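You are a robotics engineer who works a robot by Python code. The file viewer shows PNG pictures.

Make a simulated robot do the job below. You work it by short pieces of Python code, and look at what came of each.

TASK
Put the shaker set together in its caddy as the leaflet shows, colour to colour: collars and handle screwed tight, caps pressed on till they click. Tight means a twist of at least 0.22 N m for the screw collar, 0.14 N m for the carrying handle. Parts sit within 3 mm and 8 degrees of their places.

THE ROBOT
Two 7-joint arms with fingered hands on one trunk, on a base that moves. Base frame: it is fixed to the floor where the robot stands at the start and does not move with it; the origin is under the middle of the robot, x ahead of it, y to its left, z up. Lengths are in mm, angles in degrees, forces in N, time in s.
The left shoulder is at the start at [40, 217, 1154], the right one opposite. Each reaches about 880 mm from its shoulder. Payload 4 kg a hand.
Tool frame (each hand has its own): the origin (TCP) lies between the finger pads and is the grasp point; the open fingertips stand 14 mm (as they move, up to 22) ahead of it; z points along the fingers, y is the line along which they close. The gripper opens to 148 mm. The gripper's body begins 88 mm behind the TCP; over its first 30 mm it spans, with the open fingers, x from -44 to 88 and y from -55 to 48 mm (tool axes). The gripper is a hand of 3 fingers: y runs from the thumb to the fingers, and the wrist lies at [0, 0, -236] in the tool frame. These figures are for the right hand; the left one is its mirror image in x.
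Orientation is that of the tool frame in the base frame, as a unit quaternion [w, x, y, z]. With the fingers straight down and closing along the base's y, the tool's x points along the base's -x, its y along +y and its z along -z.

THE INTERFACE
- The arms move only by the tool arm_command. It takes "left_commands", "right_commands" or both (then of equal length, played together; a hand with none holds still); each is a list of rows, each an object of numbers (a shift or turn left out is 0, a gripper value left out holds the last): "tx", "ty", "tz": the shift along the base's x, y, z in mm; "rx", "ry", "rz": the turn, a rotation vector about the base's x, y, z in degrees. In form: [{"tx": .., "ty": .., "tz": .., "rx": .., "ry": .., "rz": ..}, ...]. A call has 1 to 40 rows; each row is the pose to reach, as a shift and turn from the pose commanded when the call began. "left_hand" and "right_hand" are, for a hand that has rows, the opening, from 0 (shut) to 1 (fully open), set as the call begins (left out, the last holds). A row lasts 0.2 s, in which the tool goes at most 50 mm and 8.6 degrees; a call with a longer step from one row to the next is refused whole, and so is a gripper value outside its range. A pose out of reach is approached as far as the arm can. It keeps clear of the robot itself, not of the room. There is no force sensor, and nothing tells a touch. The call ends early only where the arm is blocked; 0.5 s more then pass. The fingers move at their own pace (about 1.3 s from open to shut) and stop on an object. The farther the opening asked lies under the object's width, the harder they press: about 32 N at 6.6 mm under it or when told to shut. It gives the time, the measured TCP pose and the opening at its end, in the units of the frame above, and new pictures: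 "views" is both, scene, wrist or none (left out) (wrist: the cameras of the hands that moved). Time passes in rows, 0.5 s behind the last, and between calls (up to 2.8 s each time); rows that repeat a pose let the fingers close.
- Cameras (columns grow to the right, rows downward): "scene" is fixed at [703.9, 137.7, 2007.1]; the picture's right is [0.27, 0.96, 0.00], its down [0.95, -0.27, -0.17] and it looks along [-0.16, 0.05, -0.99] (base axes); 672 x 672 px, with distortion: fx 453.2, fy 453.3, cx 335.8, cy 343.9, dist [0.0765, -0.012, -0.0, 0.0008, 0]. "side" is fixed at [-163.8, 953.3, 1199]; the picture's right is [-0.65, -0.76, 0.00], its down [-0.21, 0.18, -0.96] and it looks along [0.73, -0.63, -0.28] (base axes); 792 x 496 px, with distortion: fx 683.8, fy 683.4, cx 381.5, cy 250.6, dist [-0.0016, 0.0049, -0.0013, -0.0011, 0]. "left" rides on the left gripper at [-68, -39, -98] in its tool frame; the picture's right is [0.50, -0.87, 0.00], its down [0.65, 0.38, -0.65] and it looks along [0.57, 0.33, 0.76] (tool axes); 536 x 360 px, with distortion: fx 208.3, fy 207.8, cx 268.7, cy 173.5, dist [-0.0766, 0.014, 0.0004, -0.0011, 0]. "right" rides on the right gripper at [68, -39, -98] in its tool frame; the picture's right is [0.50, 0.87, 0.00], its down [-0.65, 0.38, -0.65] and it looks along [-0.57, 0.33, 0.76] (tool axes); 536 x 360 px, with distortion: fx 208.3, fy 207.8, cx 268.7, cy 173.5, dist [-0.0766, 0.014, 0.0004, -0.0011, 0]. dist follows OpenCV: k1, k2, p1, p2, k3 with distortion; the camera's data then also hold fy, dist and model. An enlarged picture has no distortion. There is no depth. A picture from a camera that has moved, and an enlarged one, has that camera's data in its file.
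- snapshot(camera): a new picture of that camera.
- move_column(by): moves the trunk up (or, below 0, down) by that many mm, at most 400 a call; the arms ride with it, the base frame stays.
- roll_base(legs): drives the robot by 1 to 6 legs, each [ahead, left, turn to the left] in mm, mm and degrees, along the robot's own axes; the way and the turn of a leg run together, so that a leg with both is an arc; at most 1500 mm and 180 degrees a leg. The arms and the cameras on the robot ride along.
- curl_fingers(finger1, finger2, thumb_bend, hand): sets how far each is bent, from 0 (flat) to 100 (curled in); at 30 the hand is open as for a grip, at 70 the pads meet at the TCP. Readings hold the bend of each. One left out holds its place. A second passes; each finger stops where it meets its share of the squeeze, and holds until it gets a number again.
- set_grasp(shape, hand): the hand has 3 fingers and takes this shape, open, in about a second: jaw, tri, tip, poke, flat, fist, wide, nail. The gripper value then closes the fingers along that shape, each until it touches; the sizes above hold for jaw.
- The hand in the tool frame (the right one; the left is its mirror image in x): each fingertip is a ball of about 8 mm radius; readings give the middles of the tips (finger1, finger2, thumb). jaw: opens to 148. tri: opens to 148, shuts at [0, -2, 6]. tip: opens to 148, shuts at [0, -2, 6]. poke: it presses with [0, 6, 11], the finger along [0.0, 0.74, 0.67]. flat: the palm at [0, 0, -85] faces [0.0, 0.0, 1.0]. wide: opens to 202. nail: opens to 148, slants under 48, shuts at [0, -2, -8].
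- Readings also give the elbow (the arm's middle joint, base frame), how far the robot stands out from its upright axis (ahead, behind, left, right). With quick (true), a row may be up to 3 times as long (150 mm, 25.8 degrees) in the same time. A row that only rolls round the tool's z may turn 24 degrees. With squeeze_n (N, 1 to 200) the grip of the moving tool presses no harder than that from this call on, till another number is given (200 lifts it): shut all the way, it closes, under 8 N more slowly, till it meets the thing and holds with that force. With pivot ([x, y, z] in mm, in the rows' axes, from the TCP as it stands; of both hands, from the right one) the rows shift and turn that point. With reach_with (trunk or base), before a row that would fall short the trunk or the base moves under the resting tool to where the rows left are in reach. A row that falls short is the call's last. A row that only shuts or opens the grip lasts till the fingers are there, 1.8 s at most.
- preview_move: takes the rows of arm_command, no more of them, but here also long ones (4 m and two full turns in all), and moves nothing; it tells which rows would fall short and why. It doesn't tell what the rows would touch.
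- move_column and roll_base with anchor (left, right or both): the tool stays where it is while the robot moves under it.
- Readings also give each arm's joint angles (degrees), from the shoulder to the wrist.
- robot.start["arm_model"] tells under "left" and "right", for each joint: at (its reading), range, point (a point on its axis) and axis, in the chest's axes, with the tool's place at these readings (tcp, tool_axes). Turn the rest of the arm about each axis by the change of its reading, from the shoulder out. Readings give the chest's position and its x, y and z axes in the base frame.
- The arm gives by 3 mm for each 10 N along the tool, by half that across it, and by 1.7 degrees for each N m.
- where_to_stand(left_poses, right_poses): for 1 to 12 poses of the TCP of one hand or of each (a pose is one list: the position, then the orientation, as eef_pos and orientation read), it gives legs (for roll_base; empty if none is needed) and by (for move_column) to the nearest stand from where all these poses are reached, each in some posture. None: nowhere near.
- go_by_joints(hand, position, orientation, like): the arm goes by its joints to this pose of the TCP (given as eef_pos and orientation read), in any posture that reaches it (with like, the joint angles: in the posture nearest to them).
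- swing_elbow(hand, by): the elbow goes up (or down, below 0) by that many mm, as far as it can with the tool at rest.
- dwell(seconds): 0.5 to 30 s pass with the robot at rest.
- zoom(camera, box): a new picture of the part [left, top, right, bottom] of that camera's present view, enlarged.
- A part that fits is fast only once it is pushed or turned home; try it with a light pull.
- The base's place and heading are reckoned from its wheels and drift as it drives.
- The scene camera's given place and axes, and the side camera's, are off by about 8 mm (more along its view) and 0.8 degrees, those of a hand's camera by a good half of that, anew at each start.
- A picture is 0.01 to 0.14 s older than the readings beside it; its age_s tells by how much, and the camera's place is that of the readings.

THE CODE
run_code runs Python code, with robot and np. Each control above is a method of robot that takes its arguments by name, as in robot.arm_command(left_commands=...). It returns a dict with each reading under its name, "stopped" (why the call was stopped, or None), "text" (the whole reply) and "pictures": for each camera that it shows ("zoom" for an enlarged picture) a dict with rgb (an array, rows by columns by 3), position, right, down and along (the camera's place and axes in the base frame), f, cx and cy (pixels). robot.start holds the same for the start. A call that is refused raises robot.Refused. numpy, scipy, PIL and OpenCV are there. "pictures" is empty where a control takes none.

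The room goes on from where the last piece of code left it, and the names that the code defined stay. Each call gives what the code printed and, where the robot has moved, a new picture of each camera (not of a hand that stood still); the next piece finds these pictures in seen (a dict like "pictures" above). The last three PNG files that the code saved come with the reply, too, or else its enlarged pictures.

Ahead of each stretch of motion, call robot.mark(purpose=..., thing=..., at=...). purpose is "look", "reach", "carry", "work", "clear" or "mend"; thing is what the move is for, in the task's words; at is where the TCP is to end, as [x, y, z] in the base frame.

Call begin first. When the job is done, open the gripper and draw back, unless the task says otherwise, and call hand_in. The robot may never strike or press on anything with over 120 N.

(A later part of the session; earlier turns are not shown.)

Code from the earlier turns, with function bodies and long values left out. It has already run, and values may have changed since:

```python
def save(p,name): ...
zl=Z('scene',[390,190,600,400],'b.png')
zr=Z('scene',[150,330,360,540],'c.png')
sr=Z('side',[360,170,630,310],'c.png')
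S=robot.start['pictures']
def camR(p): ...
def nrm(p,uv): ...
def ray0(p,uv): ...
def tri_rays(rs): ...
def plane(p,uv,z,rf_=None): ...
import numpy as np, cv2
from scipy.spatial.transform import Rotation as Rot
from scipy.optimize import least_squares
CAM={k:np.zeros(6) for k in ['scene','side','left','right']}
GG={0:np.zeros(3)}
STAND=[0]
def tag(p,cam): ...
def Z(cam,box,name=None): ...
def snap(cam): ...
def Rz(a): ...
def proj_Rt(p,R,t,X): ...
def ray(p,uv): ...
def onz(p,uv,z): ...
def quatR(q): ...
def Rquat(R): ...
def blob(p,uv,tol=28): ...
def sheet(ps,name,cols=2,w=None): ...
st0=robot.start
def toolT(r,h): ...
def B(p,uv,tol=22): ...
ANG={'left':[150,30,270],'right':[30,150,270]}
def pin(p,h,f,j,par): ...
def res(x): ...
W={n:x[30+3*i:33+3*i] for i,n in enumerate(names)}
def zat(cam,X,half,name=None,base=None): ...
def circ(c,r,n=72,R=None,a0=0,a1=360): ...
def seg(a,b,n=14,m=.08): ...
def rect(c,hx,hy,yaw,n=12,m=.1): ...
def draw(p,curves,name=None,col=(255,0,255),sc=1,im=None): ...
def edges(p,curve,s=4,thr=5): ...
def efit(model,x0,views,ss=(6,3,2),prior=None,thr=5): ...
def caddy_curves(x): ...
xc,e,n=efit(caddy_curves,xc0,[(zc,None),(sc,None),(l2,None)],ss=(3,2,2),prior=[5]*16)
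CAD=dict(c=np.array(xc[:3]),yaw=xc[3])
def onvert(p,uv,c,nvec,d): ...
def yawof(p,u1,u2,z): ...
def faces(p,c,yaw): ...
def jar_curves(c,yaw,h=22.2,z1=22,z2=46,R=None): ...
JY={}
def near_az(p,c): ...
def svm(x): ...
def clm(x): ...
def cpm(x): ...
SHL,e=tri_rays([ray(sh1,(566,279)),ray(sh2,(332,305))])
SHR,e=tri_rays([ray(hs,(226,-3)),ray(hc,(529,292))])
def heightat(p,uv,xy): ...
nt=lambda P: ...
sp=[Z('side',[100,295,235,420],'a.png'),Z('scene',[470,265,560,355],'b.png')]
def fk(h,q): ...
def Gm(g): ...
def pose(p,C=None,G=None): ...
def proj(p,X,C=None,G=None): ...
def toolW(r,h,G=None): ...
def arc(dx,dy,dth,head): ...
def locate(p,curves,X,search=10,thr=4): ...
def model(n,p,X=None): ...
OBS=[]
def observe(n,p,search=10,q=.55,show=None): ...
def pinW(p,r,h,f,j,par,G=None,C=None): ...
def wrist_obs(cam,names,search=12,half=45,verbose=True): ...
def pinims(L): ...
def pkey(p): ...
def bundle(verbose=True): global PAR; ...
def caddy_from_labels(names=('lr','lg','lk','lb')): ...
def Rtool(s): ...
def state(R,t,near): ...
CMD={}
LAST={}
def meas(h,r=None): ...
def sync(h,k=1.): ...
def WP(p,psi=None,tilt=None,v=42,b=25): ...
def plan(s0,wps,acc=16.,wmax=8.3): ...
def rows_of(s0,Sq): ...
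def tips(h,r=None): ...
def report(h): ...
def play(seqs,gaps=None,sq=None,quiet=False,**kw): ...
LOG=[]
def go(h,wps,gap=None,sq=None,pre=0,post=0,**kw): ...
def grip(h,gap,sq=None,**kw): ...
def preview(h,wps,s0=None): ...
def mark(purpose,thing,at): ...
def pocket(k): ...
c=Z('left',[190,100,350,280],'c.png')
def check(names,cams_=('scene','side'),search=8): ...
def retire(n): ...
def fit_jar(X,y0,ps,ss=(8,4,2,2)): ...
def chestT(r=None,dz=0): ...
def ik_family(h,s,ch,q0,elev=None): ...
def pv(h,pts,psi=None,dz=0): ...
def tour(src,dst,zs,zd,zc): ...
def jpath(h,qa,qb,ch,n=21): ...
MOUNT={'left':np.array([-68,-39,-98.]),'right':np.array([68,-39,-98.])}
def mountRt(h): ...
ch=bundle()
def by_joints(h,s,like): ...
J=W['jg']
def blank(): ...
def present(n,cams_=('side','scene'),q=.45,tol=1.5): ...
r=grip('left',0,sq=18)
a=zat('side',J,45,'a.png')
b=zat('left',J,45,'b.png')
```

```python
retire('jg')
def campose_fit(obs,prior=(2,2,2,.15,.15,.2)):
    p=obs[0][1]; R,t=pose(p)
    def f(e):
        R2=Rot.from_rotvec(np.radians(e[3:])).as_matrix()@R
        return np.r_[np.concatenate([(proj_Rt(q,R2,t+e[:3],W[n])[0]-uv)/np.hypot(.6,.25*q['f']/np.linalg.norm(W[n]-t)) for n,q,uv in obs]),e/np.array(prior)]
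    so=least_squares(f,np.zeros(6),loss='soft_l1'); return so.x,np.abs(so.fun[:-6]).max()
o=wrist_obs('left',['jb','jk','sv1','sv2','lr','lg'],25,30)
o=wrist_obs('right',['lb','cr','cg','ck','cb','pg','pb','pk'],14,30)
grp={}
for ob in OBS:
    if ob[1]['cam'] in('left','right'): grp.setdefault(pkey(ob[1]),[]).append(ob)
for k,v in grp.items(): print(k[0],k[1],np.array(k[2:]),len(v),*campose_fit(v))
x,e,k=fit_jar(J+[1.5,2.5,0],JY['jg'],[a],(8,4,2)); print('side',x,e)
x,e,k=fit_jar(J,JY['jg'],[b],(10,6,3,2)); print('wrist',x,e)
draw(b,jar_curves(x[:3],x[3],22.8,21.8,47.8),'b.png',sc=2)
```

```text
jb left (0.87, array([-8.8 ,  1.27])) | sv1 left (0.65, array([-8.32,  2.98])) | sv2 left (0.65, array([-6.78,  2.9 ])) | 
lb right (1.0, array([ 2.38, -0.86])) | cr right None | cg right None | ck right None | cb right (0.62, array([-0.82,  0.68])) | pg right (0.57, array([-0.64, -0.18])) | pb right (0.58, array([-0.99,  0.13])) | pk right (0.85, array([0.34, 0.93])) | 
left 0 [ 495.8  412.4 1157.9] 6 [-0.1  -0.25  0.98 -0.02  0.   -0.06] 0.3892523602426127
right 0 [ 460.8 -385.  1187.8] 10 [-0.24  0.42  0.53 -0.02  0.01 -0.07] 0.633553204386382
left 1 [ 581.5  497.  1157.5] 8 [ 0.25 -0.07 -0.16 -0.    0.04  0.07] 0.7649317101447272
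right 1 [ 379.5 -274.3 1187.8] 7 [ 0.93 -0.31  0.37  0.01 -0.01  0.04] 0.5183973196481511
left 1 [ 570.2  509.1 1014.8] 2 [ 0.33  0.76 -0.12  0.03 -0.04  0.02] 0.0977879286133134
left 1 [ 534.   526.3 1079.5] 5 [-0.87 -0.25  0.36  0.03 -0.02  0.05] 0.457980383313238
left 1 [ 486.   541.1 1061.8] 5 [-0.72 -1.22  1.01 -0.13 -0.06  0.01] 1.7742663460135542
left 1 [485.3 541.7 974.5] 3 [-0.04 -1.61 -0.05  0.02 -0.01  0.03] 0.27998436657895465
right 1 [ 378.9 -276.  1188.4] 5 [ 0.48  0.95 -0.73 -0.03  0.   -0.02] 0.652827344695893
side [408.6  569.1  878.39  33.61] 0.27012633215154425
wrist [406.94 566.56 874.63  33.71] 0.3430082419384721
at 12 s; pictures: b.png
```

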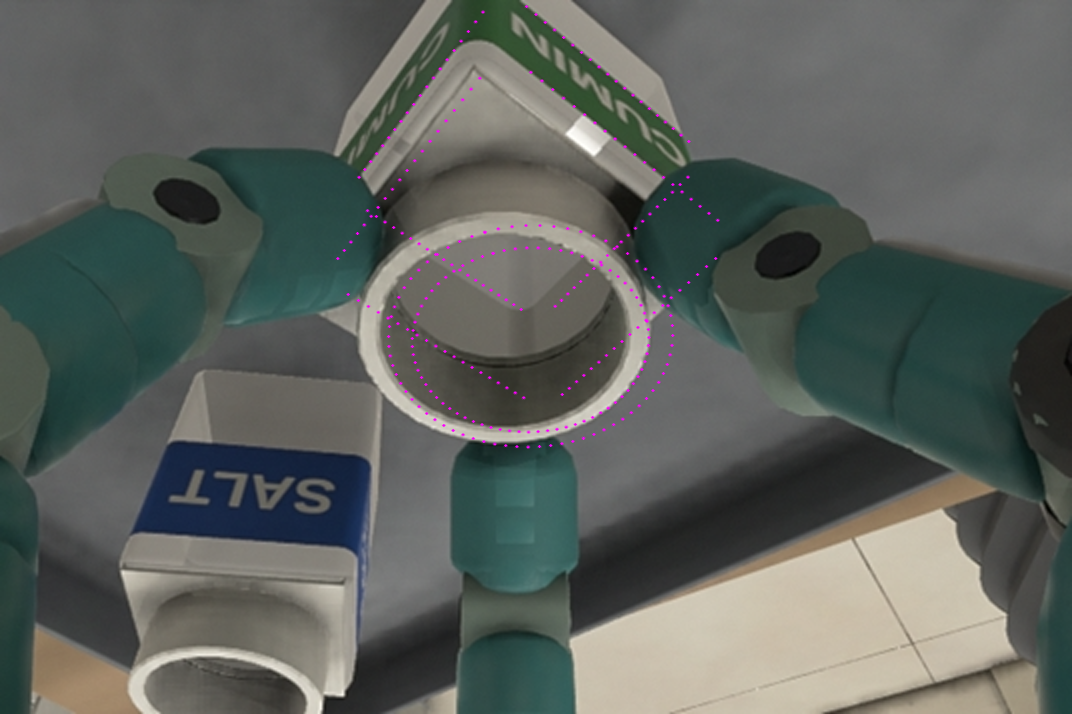

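```python
def tiltR(tx,ty): return Rot.from_rotvec(np.radians([tx,ty,0])).as_matrix()
def shift_by(p,X,curves,search):
    L=locate(p,curves,X,search)
    if L is None: return X,0
    o,d=ray(p,L[0]); return o+d*np.linalg.norm(X-o),L[1]
def jar6(X,yaw,ps,ss=(5,3,2,2),search=25,prior=(4,4,3,3,2,2)):
    X,q=shift_by(ps[0],np.array(X,float),[circ(X,19),circ(X,15.85)],search)
    vs=[(p,[0,1]+[2+2*i+j for i in faces(p,X-[0,0,35],yaw) for j in (0,1)]) for p in ps]
    m=lambda x:jar_curves(x[:3],x[3],22.8,21.8,47.8,R=tiltR(x[4],x[5]))
    x,e,k=efit(m,[*X,yaw,0,0],vs,ss=ss,prior=prior); return x,e,m(x)
b=zat('left',J-[0,0,20],50)
x,e,cv_=jar6(J,JY['jg'],[b]); print('wrist',x,e); draw(b,cv_,'a.png',sc=2)
x2,e,cv_=jar6(J,JY['jg'],[a]); print('side',x2,e)
P=pocket('g'); dpsi=CAD['yaw']-JY['jg']; print(P,dpsi)
mark('carry','cumin (green) jar',P+[0,0,50])
go('left',[WP([J[0],J[1],945],psi=12,b=45),WP([P[0],P[1]+10,945],psi=12+dpsi,b=30),WP([P[0],P[1],917],v=20)])
```

```text
wrist [411.49 568.89 877.33  33.67  -0.07  -0.31] 0.25163012094317827
side [409.77 568.3  877.75  33.19  -0.44  -0.13] 0.27027164349177946
[453.17 330.11 832.5 ] -14.552192390472015
left t=15.1 at [455.08 328.88 918.3   -2.22  -0.11   0.23] err [ 1.91 -1.23  1.3   0.33 -0.11  0.23] gap 36.7 tip r [28.53 29.25 26.7 ] z [5.7 6.9 6.6] q [74.1, 48.2, -68.8, 123.1, -140.7, 129.6, -54.5]
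at 15 s; pictures: scene, left, side, a.png
```

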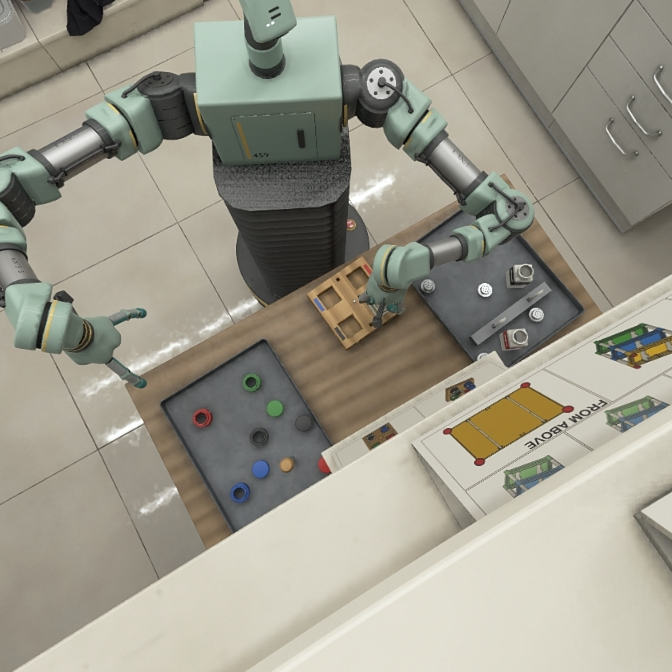

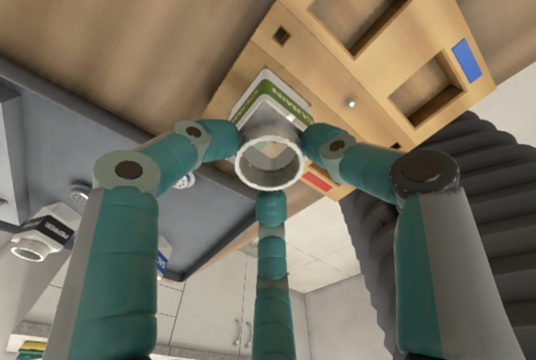

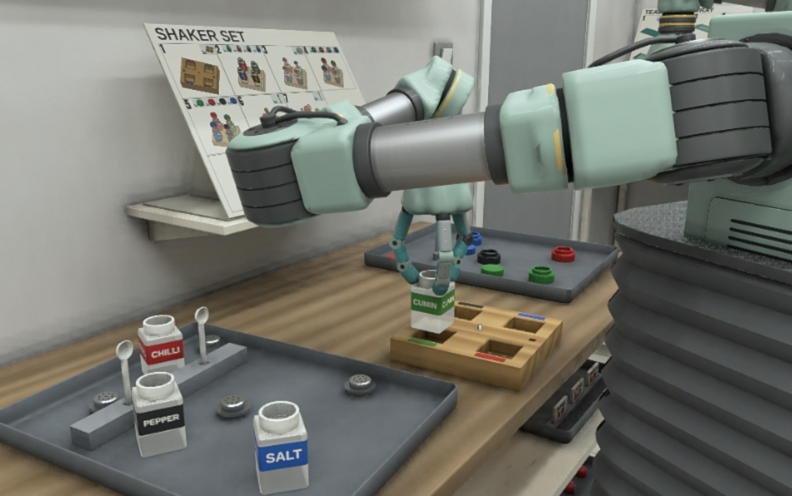

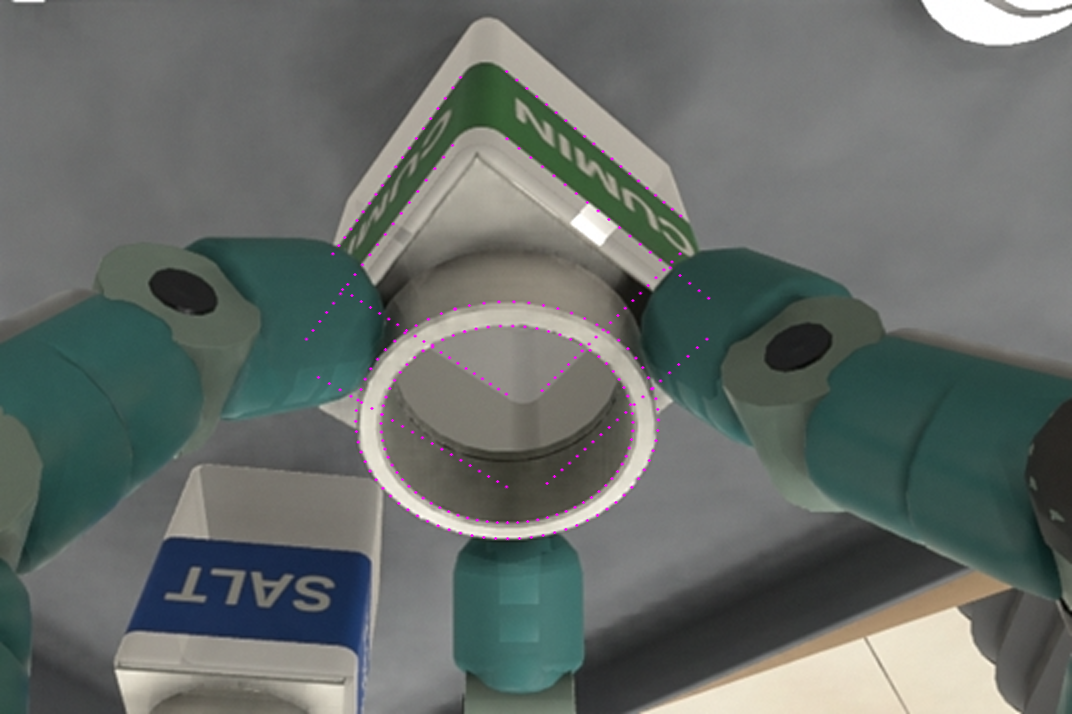

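```python
rg=LOG[-2]
def pin_rz(p,uv,r,h,f,w):
    R,t=toolW(r,h); a_=np.radians(ANG[h][f]); er=R@[np.cos(a_),np.sin(a_),0]; et=R@[-np.sin(a_),np.cos(a_),0]
    o,d=ray(p,uv); s=np.sign((o-t)@et); X=o+d*((s*w-(o-t)@et)/(d@et)); return np.array([(X-t)@er,(X-t)@R[:,2]])
print('side f1 mid,dist',pin_rz(a,(77,41),rg,'left',0,9.1),pin_rz(a,(145,209),rg,'left',0,8.25),'thumb dist',pin_rz(a,(557,129),rg,'left',2,8.25))
print('wrist f1',pin_rz(b,(91.3,145.3),rg,'left',0,8.25),'thumb',pin_rz(b,(398.8,173.3),rg,'left',2,8.25))
P=pocket('g'); Xj=np.r_[P[:2]+[4,0],917]
base=snap('left'); b1=zat('left',Xj-[0,0,20],50,base=base)
x,e,cv_=jar6(Xj,CAD['yaw'],[b1]); print('wrist',x,e); i1=draw(b1,cv_)
a1=zat('side',Xj-[0,0,45],55); x2,e,cv_=jar6(Xj,CAD['yaw'],[a1]); print('side',x2,e); i2=draw(a1,cv_)
n0=len(OBS); o=wrist_obs('left',['lb','lr','jk'],25,30)
print(campose_fit(OBS[n0:]))
wide=Z('left',[200,0,536,225]); XC=np.array(xc); XC[:3]=CAD['c']; XC[3]=CAD['yaw']
s1=zat('scene',Xj-[0,0,45],55)
sheet([i1,i2,draw(wide,caddy_curves(XC)),draw(s1,cv_)],'a.png')
```

```text
side f1 mid,dist [ 54.67 -40.95] [44.   -8.44] thumb dist [ 36.17 -12.34]
wrist f1 [45.25 -9.53] thumb [ 34.55 -11.82]
wrist [459.13 329.63 918.7   18.04  -0.58  -0.52] 0.24916697897109863
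side [456.94 329.11 917.9   17.99  -0.9   -0.49] 0.2491971657079254
lb left (0.75, array([-7.13,  2.02])) | lr left (0.83, array([-8.69,  5.36])) | jk left (0.58, array([-15.81,   5.25])) | 
(array([-1.05, -1.21, -0.86, -0.1 , -0.05,  0.08]), np.float64(0.7331883869667265))
at 15 s; pictures: a.png
```

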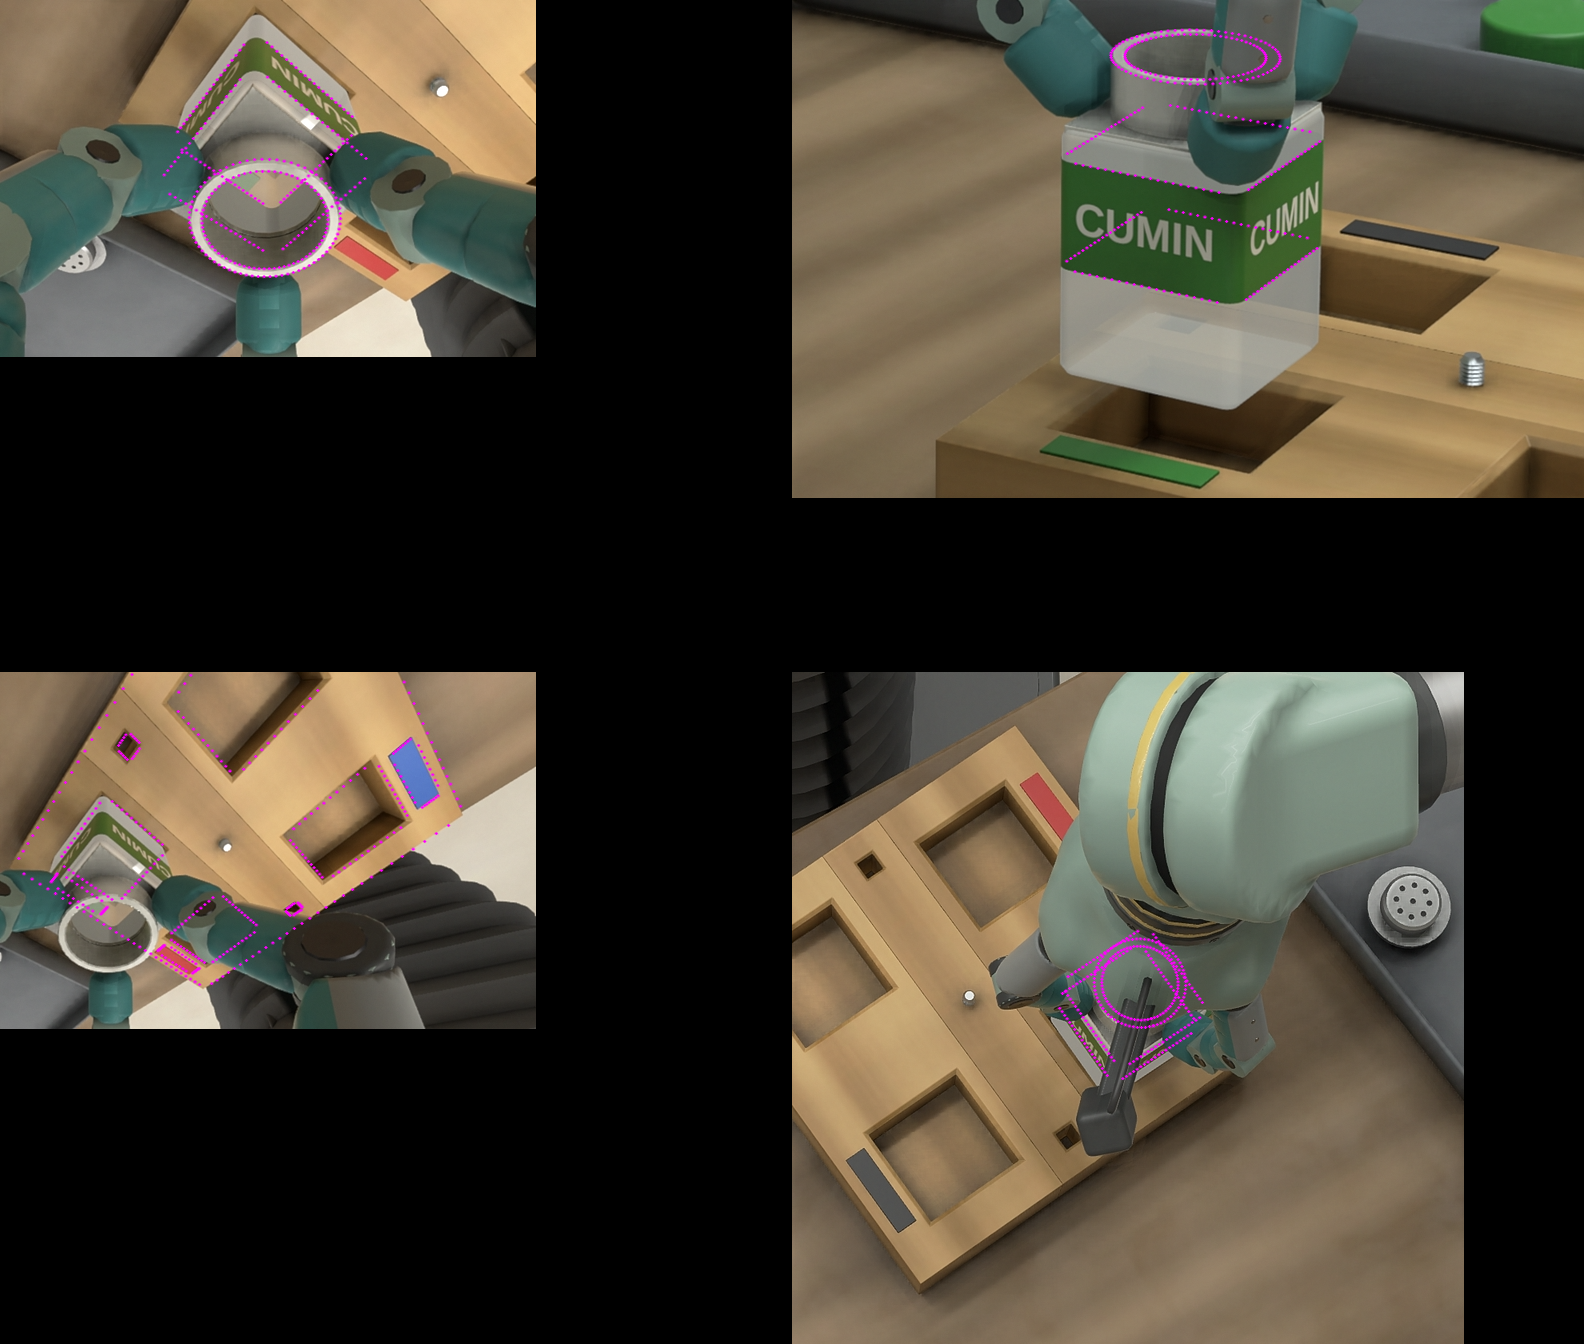

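```python
lib7=r'''
FIX={}
def pose(p,C=None,G=None):
    c=(C or CAM)[p['cam']]
    R=p['R0']@Rot.from_rotvec(np.radians(c[3:6])).as_matrix(); t=np.array(p['position'],float)+p['R0']@c[:3]
    if p['cam'] in('left','right'):
        A,b=Gm((G or GG)[p['stand']]); R=A@R; t=A@t+b
        if C is None:
            e=FIX.get(pkey(p))
            if e is not None: R=Rot.from_rotvec(np.radians(e[3:])).as_matrix()@R; t=t+e[:3]
    return R,t
def cam_fix(h,names,search=25,half=30,verbose=True):
    """find the hand camera's true pose from the still parts it sees"""
    base=snap(h); FIX.pop(pkey(base),None); n0=len(OBS); wrist_obs(h,names,search,half,verbose); ob=OBS[n0:]
    if len(ob)==0: print('no fix'); return base,None
    e,w=campose_fit(ob); FIX[pkey(base)]=e; print('  fix',[o[0] for o in ob],e,round(w,1)); return base,e
'''
exec(lib7)
p=zat('side',pocket('r')-[0,0,5],25,'a.png'); p2=zat('scene',pocket('k'),25,'b.png')
cr_=pocket('r')+Rz(CAD['yaw'])@[23.5,-23.5,0]
draw(p,[np.array([cr_-[0,0,z] for z in range(0,32,5)])],'a.png',sc=1.5)
ck_=pocket('k')+Rz(CAD['yaw'])@[-23.5,23.5,0]
draw(p2,[np.array([ck_-[0,0,z] for z in range(0,32,5)])],'b.png',sc=1.5)
p3=zat('left',pocket('b')-[0,0,10],35); cb_=pocket('b')+Rz(CAD['yaw'])@[-23.5,-23.5,0]; cb2=pocket('b')+Rz(CAD['yaw'])@[-23.5,23.5,0]
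base,e=cam_fix('left',['lb','lr','jk'])
draw(p3,[np.array([q-[0,0,z] for z in range(0,32,5)]) for q in(cb_,cb2)],'c.png',sc=2)
x,e,cv_=jar6([458,328.3,917.8],18,[b1,a1],search=3); print(x,e)
```

```text
lb left (0.75, array([-7.12,  2.  ])) | lr left (0.83, array([-8.68,  5.35])) | jk left (0.58, array([-15.8 ,   5.27])) | 
  fix ['lb', 'lr', 'jk'] [-1.05 -1.21 -0.86 -0.1  -0.05  0.08] 0.7
[457.9  328.27 917.42  18.17  -0.72  -0.63] 0.2514892979696255
at 15 s; pictures: a.png, b.png, c.png
```

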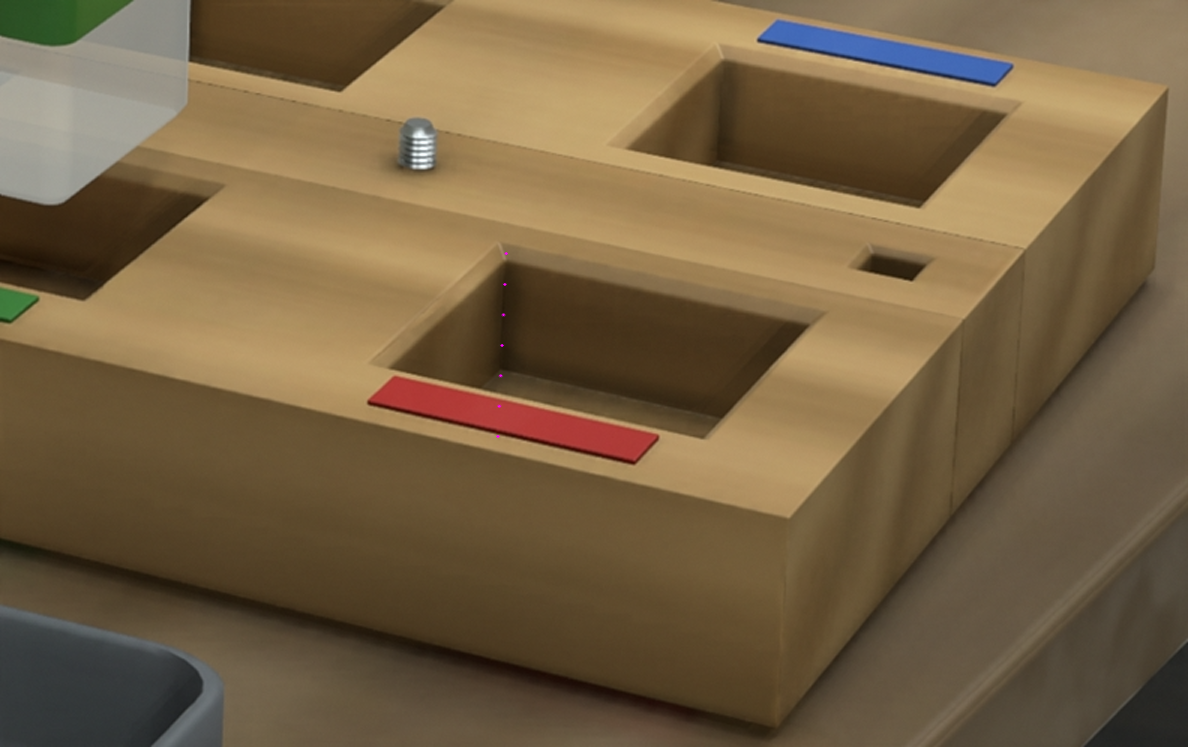

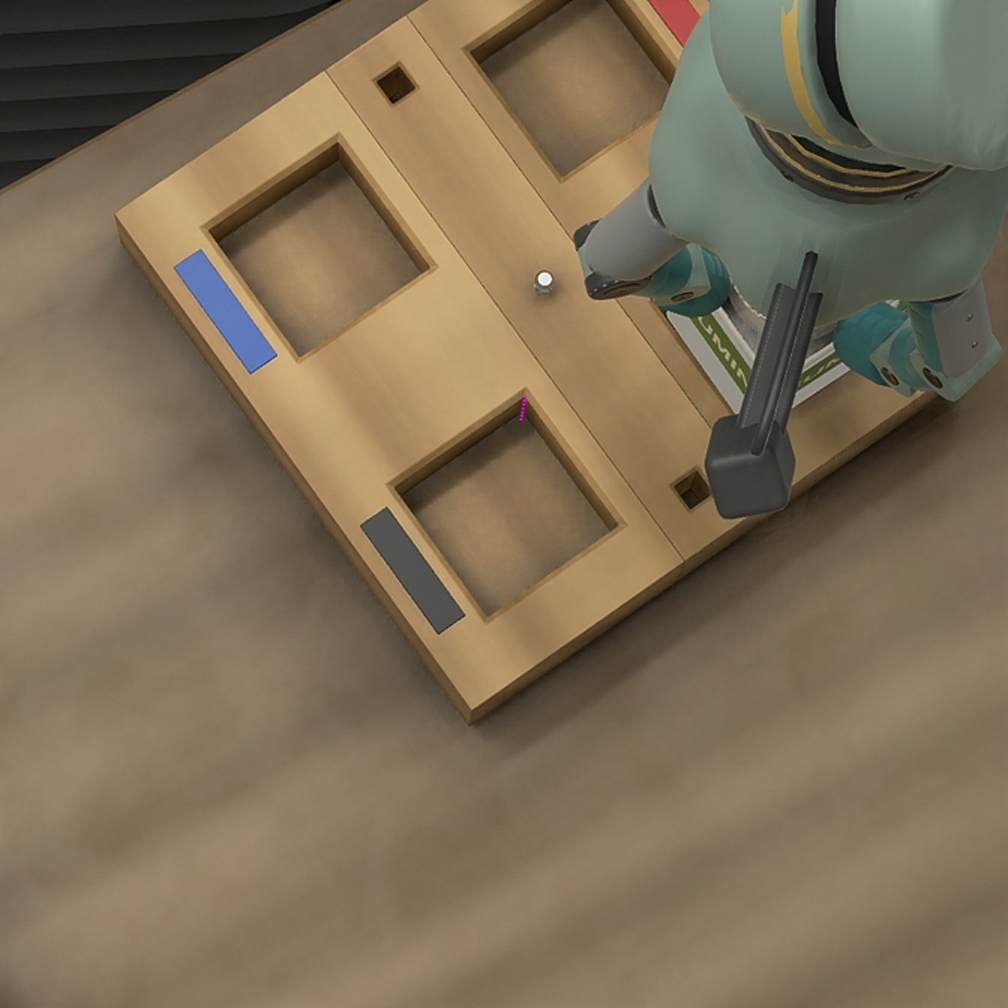

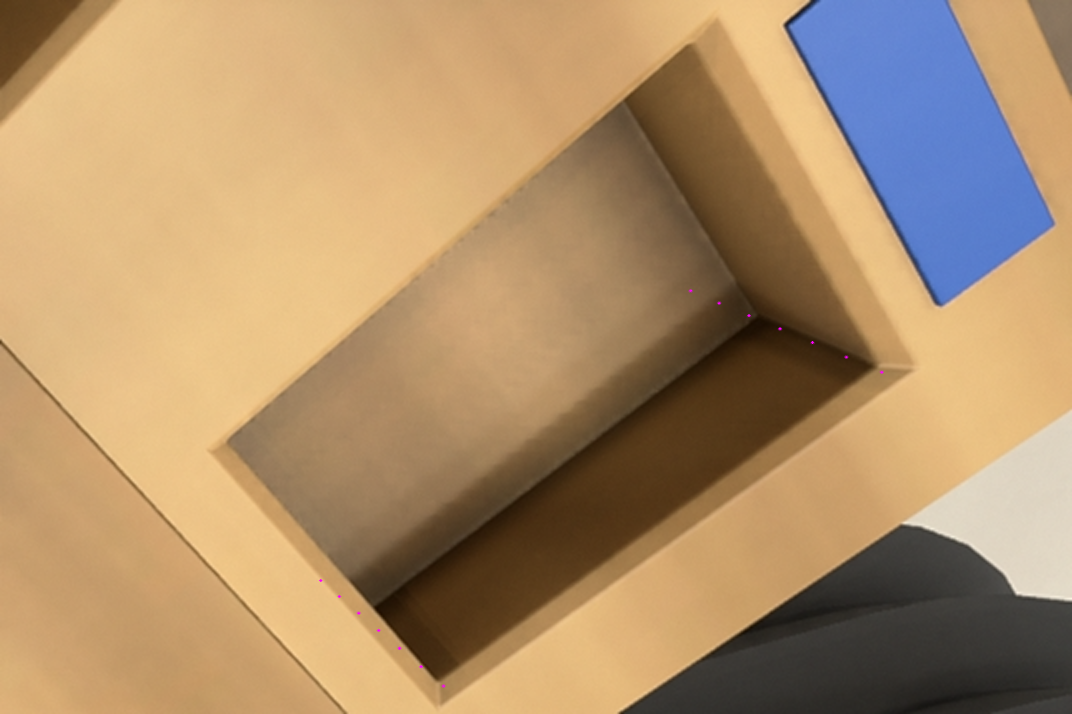

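```python
def corrected(h,Xn,Rn,Xt,Rt):
    dR=Rt@Rn.T; s=CMD[h]; return state(dR@Rtool(s),np.array(Xt)+dR@(s[:3]-np.array(Xn)),s[3])
def WS(s,dz=0,**k): return WP(s[:3]+[0,0,dz],psi=s[3],tilt=s[4:6],**k)
ZJ=885.0
s=corrected('left',x[:3],tiltR(x[4],x[5])@Rz(x[3]),np.r_[P[:2],ZJ],Rz(CAD['yaw'])); print(s)
go('left',[WS(s,26,v=10,b=3),WS(s,14,v=6,b=3),WS(s,-0.5,v=9)])
base,e=cam_fix('left',['lb','lr','jk'])
Xj=np.r_[P[:2],ZJ]; b1=zat('left',Xj-[0,0,20],50,base=base); a1=zat('side',Xj-[0,0,30],55)
x,e,cv_=jar6(Xj,CAD['yaw'],[b1,a1],search=8); print(x,e); sheet([draw(b1,cv_),draw(a1,cv_)],'a.png'); check(['lr','lk','lb'],['scene'])
```

```text
[448.4  331.85 884.65  -1.33   0.71   0.64]
left t=16.5 at [450.17 331.87 888.    -1.08   0.35   0.23] err [ 1.78  0.01  3.85  0.26 -0.36 -0.42] gap 38.6 tip r [28.83 29.25 26.7 ] z [6.7 6.9 6.6] q [70.1, 48.7, -70.1, 123.9, -143.1, 126.7, -51.8] 
lb left (0.94, array([4.73, 3.26])) | lr left (0.75, array([4.42, 4.46])) | 
  fix ['lb', 'lr'] [ 0.71  0.35 -0.58  0.01 -0.02 -0.  ] 0.0
[452.24 330.75 886.91  19.32  -0.56  -0.5 ] 0.25721238726210705
lr scene (0.62, array([0.3 , 0.04])) | 
lk scene (1.0, array([-0.27, -0.13])) | 
lb scene (1.0, array([ 0.11, -0.31])) |
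at 16 s; pictures: scene, left, side, a.png
```

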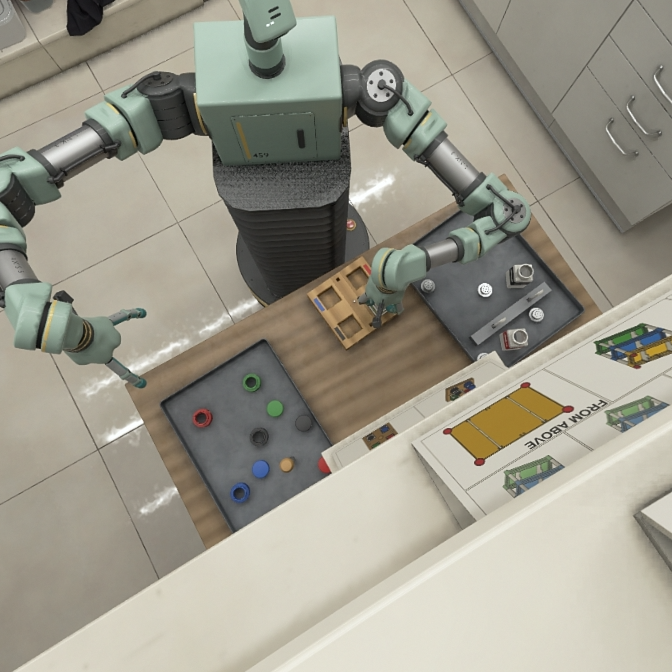

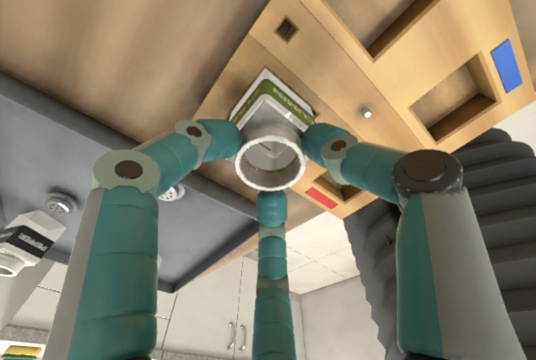

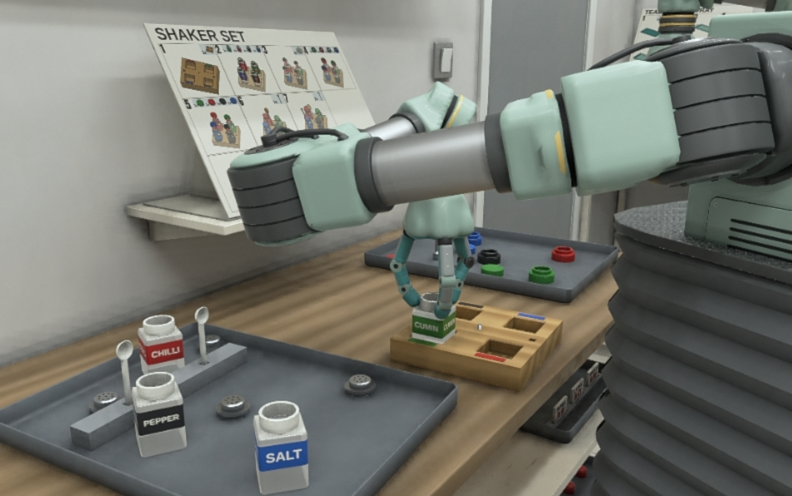

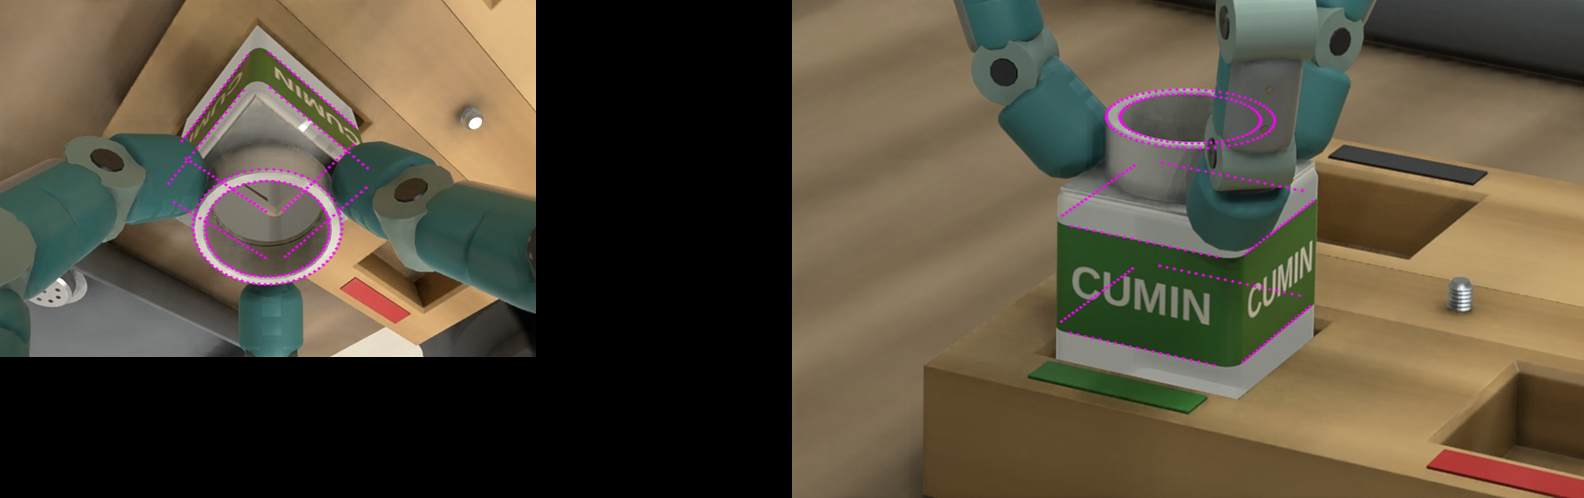

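```python
# spoons, bar and tray rims
spA=[tri_rays([ray(sp[0],(540,272)),ray(sp[1],(182,457))]),tri_rays([ray(sp[0],(531,47)),ray(sp[1],(268,392))])]
spB=[tri_rays([ray(sp[0],(241,434)),ray(sp[1],(439,262))]),tri_rays([ray(sp[0],(230,181)),ray(sp[1],(541,186))])]
print(spA,spB)
BZ=spA[0][0][2]; bar=[onz(sp[1],uv,BZ) for uv in[(14,531),(68,596),(604,190),(550,127)]]; print(bar)
rimL=tri_rays([ray(zl,(20,220)),ray(S['side'],(457,386))]); rimR=tri_rays([ray(zr,(366,29)),ray(sr,(615,392))]); print(rimL,rimR)
TL=[onz(zl,uv,rimL[0][2]) for uv in[(14,220),(621,384),(280,548)]]; TR=[onz(zr,uv,rimR[0][2]) for uv in[(366,24),(27,236),(582,372),(262,647)]]; print(TL,TR)
lib8=r'''
def sd_box(P,c,hs,R):
    q=np.abs((P-c)@R)-hs; return np.linalg.norm(np.maximum(q,0),axis=1)+np.minimum(q.max(1),0)
def sd_cap(P,a,b,r):
    a=np.array(a,float);b=np.array(b,float); s=np.clip((P-a)@(b-a)/((b-a)@(b-a)),0,1); return np.linalg.norm(P-a-s[:,None]*(b-a),axis=1)-r
def sd_cyl(P,c,r,z0,z1):
    q=np.c_[np.hypot(P[:,0]-c[0],P[:,1]-c[1])-r,np.abs(P[:,2]-(z0+z1)/2)-(z1-z0)/2]; return np.linalg.norm(np.maximum(q,0),axis=1)+np.minimum(q.max(1),0)
RT=Rz(14.1)
OB={}
OB['shelf']=lambda P:sd_box(P,(SHL+SHR)/2+RT@[109,0,-6.3],[109,229,6.3],RT)
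RLf=RT@Rot.from_euler('y',30,degrees=True).as_matrix()
OB['leaflet']=lambda P:sd_box(P,(SHL+SHR)/2+RT@[14,0,3]+RLf@[30,0,125],[30,212,125],RLf)
def ob_jar(n,X,yaw): OB[n]=lambda P,X=np.array(X),yaw=yaw:np.minimum(sd_box(P,X-[0,0,43],[22.5,22.5,29.5],Rz(yaw)),sd_cyl(P,X,19,X[2]-15,X[2]))
def ob_cyl(n,X,r,hh): OB[n]=lambda P,X=np.array(X):sd_cyl(P,X,r,X[2]-hh,X[2])
def hand_pts(h,gap):
    rt=gap/2+8; k=[8,28.5,38.5,82]; P=[];Rr=[];N=[]
    for f,a in enumerate(np.radians(ANG[h])):
        e=np.array([np.cos(a),np.sin(a),0]); z=np.array([0,0,1.])
        d=np.interp(rt,k,[26,44.5,52.5,78.6] if f<2 else [20,37,46,78.6]); m=np.interp(rt,k,[43,54.7,60,66.8])
        ch=[rt*e+6*z,d*e-10*z,m*e-43*z,35*e-88*z]
        for i in range(3):
            for s in np.linspace(0,1,5)[:-1]: P.append(ch[i]+(ch[i+1]-ch[i])*s); Rr.append(9.5 if i==0 else 11.5); N.append('f%d.%d'%(f,i))
    for zz,r in [(-98,47),(-112,46),(-126,41),(-140,34),(-155,33),(-170,33),(-190,38),(-215,55),(-236,62),(-260,55)]:
        for a in np.radians(np.arange(0,360,15)): P.append([(r-6)*np.cos(a),(r-6)*np.sin(a),zz]); Rr.append(6); N.append('body%d'%zz)
    c=MOUNT[h]*[1.08,1.08,1.06]
    for s in np.linspace(0,1,5): P.append(c*(1-s)+s*np.array([c[0]*.4,c[1]*.4,-150])); Rr.append(19 if s==0 else 11); N.append('cam')
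    return np.array(P),np.array(Rr),N
def clearance(h,Sq,gap,held=None,skip=(),show=3):
    P,Rr,N=hand_pts(h,gap)
    if held is not None: P=np.vstack([P,held[0]]); Rr=np.r_[Rr,held[1]]; N=N+['held']*len(held[1])
    Sq=np.atleast_2d(Sq); Sq=np.vstack([Sq[:1]]+[np.linspace(Sq[i],Sq[i+1],5)[1:] for i in range(len(Sq)-1)])
    A=np.vstack([P@Rtool(s).T+s[:3] for s in Sq]); RR=np.tile(Rr,len(Sq)); out=[]
    for n,f in OB.items():
        if n in skip: continue
        d=f(A)-RR; i=d.argmin(); out.append((round(float(d[i]),1),n,N[i%len(N)],round(i//len(N)/4,1)))
    out.sort(); 
    if show: print('  clear',out[:show])
    return out[0][0]
def held_cyl(r,z0,z1):
    P=[[(r-2)*np.cos(a),(r-2)*np.sin(a),z] for a in np.radians(np.arange(0,360,20)) for z in np.linspace(z0+2,z1-2,5)]; return np.array(P),np.full(len(P),2.)
def safe_go(h,wps,gap=None,g=None,held=None,skip=(),need=4,**kw):
    s=np.vstack([CMD[h],plan(CMD[h],wps)]); c=clearance(h,s,g or gap,held,skip); assert c>=need,'too close'
    return go(h,wps,gap=gap,**kw)
'''
exec(lib8)
OB['spoonA']=lambda P:np.minimum(sd_cap(P,spA[0][0],spA[1][0]-[0,0,9],4),sd_cap(P,spA[1][0]-[0,0,11],spA[1][0]-[0,0,9],9))
OB['spoonB']=lambda P:np.minimum(sd_cap(P,spB[0][0],spB[1][0]-[0,0,9],4),sd_cap(P,spB[1][0]-[0,0,11],spB[1][0]-[0,0,9],9))
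bd=bar[3]-bar[0]; byaw=np.degrees(np.arctan2(bd[1],bd[0])); print('bar',byaw,np.linalg.norm(bd),np.linalg.norm(bar[1]-bar[0]))
OB['bar']=lambda P:sd_box(P,np.mean(bar,0)-[0,0,12],[np.linalg.norm(bd)/2,np.linalg.norm(bar[1]-bar[0])/2,12],Rz(byaw))
OB['caddy']=lambda P:sd_box(P,CAD['c']-[0,0,16],[92,92,16],Rz(CAD['yaw']))
OB['handle']=lambda P:np.minimum(sd_cyl(P,W['knob'],15.5,W['knob'][2]-30,W['knob'][2]),sd_cyl(P,W['knob'],8,804,W['knob'][2]))
def ob_wall(n,a,b):
    d=b-a; y=np.degrees(np.arctan2(d[1],d[0])); c=(a+b)/2-[0,0,13]; OB[n]=lambda P:sd_box(P,c,[np.linalg.norm(d)/2,2,13],Rz(y))
eL=(TL[2]-TL[0])/np.linalg.norm(TL[2]-TL[0]); tl1=TL[0]+eL*((TL[1]-TL[0])@eL); tl3=TL[0]+TL[1]-tl1
for i,(a_,b_) in enumerate([(TL[0],tl1),(tl1,TL[1]),(TL[1],tl3),(tl3,TL[0])]): ob_wall('rimL%d'%i,a_,b_)
print(TL[0],tl1,TL[1],tl3)
for k in 'rkb': ob_jar('j'+k,W['j'+k],JY['j'+k])
W['jg']=np.r_[P[:2],886.8]; ob_jar('jg',W['jg'],CAD['yaw']); ZJ=886.8
J=W['jr']; wp=[WP([*CMD['left'][:2],930],v=30,b=30),WP([550,590,935],b=60),WP([J[0],J[1],930],psi=20.5,tilt=(0,0),b=20),WP([J[0],J[1],902],v=22)]
clearance('left',np.vstack([CMD['left'],plan(CMD['left'],wp)]),60,skip=['jg'],show=6)
```

```text
[(array([588.65, 605.98, 824.6 ]), array([0.02, 0.02])), (array([582.78, 607.64, 903.71]), array([1.71, 1.71]))] [(array([546.3 , 718.79, 824.25]), array([0.07, 0.07])), (array([540.7 , 718.62, 904.07]), array([2.82, 2.82]))]
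[array([597.61, 539.75, 824.6 ]), array([625.01, 550.61, 824.6 ]), array([537.51, 785.28, 824.6 ]), array([509.95, 774.66, 824.6 ])]
(array([336.69, 406.58, 824.07]), array([0.7, 0.7])) (array([453.31,  12.4 , 826.81]), array([1.74, 1.74]))
[array([335.81, 402.14, 824.07]), array([612.57, 849.43, 824.07]), array([665.1 , 529.35, 824.07])] [array([450.69,  14.53, 826.81]), array([ 543.56, -290.47,  826.81]), array([769.12, 108.7 , 826.81]), array([ 900.02, -184.38,  826.81])]
bar 110.4623439156672 250.73584425612285 29.480426810873727
[335.81 402.14 824.07] [726.99 553.25 824.07] [612.57 849.43 824.07] [221.39 698.32 824.07]
  clear [(14.8, 'spoonA', 'f0.0', np.float64(9.2)), (17.3, 'jr', 'f0.0', np.float64(14.0)), (35.7, 'caddy', 'f2.0', np.float64(0.0)), (38.2, 'shelf', 'f2.2', np.float64(11.2)), (54.5, 'leaflet', 'cam', np.float64(9.5)), (62.5, 'bar', 'f1.0', np.float64(14.0))]
at 16 s; pictures: none, as the robot has not moved
```

```python
mark('clear','cumin (green) jar',CMD['left']); grip('left',60)
mark('reach','chilli (red) jar',J+[0,0,3.5]); go('left',wp)
def seated(k):
    Xj=np.r_[pocket(k)[:2],ZJ]; ps=[zat('scene',Xj-[0,0,20],50),zat('side',Xj-[0,0,30],55)]
    x,e,cv_=jar6(Xj,CAD['yaw'],ps,search=5); print('jar',k,x,'off',x[:3]-Xj,round(e,2)); return x,[draw(p,cv_) for p in ps]
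x,ims=seated('g'); retire('jg'); W['jg']=x[:3]
base,e=cam_fix('left',['sv2','sv3','jk','sv1'])
b1=zat('left',J-[0,0,20],50,base=base); x,e,cv_=jar6(J,JY['jr'],[b1]); print('chilli',x,x[:3]-J,e)
sheet(ims+[draw(b1,cv_)],'a.png')
def hand_by_cam(h,base):
    """the tool's true pose from the fixed camera pose"""
    R,t=pose(base); c=CAM[h]; Rm,_=mountRt(h); Rm=MR[h]; Rc=Rm@Rot.from_rotvec(np.radians(c[3:])).as_matrix(); tc=MOUNT[h]+Rm@c[:3]
    Rt=R@Rc.T; return state(Rt,t-Rt@tc,CMD[h][3])
def nomR(h):
    a=-MOUNT[h]/np.linalg.norm(MOUNT[h]); r_=np.cross([0,0,-1.],a); r_=r_/np.linalg.norm(r_); r_*=np.sign(r_[0]); return np.c_[r_,np.cross(a,r_),a]
MR={h:nomR(h) for h in('left','right')}
print(MR['left'],np.mean([np.degrees(Rot.from_matrix(MR['left'].T@mountRt('left')[0]).as_rotvec())],0),np.degrees(Rot.from_matrix(MR['right'].T@mountRt('right')[0]).as_rotvec()))
print('hand by cam - cmd',hand_by_cam('left',base)-CMD['left'])
```

```text
left t=17.7 at [448.27 332.87 884.5   -1.19   0.69   0.68] err [-0.13  1.01  0.35  0.14 -0.02  0.04] gap 60.0 tip r [39.19 37.94 38.1 ] z [5.8 5.6 6.3] q [69.9, 48.7, -70.3, 123.9, -143.2, 126.6, -51.9] 
left t=21.0 at [638.7  640.   901.2   20.46  -0.18  -0.27] err [ 1.66 -0.09 -0.8  -0.04 -0.18 -0.27] gap 60.1 tip r [38.12 37.94 38.1 ] z [5.6 5.6 6.3] q [79.6, 60.2, -73.1, 58.4, -136.4, 114.7, -98.2] 
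jar g [452.3  330.37 886.9   19.2   -0.2   -0.03] off [-0.87  0.26  0.1 ] 0.25
sv2 left (0.97, array([0.01, 1.62])) | sv3 left (0.74, array([-2.29,  2.1 ])) | jk left (0.69, array([-0.79,  3.06])) | sv1 left (0.84, array([1.79, 0.65])) | 
  fix ['sv2', 'sv3', 'jk', 'sv1'] [-0.27 -0.23 -0.67 -0.03  0.   -0.07] 0.2
chilli [637.87 639.71 877.32  80.42   0.08  -0.03] [ 0.83 -0.37  0.25] 0.22914690306978358
[[ 0.5   0.68  0.54]
 [-0.87  0.39  0.31]
 [ 0.   -0.62  0.78]] [-1.96  0.02  0.15] [-2.12  0.17 -0.14]
hand by cam - cmd [-2.57  0.98  1.64 -0.15  0.29  1.99]
at 21 s; pictures: scene, left, side, a.png
```

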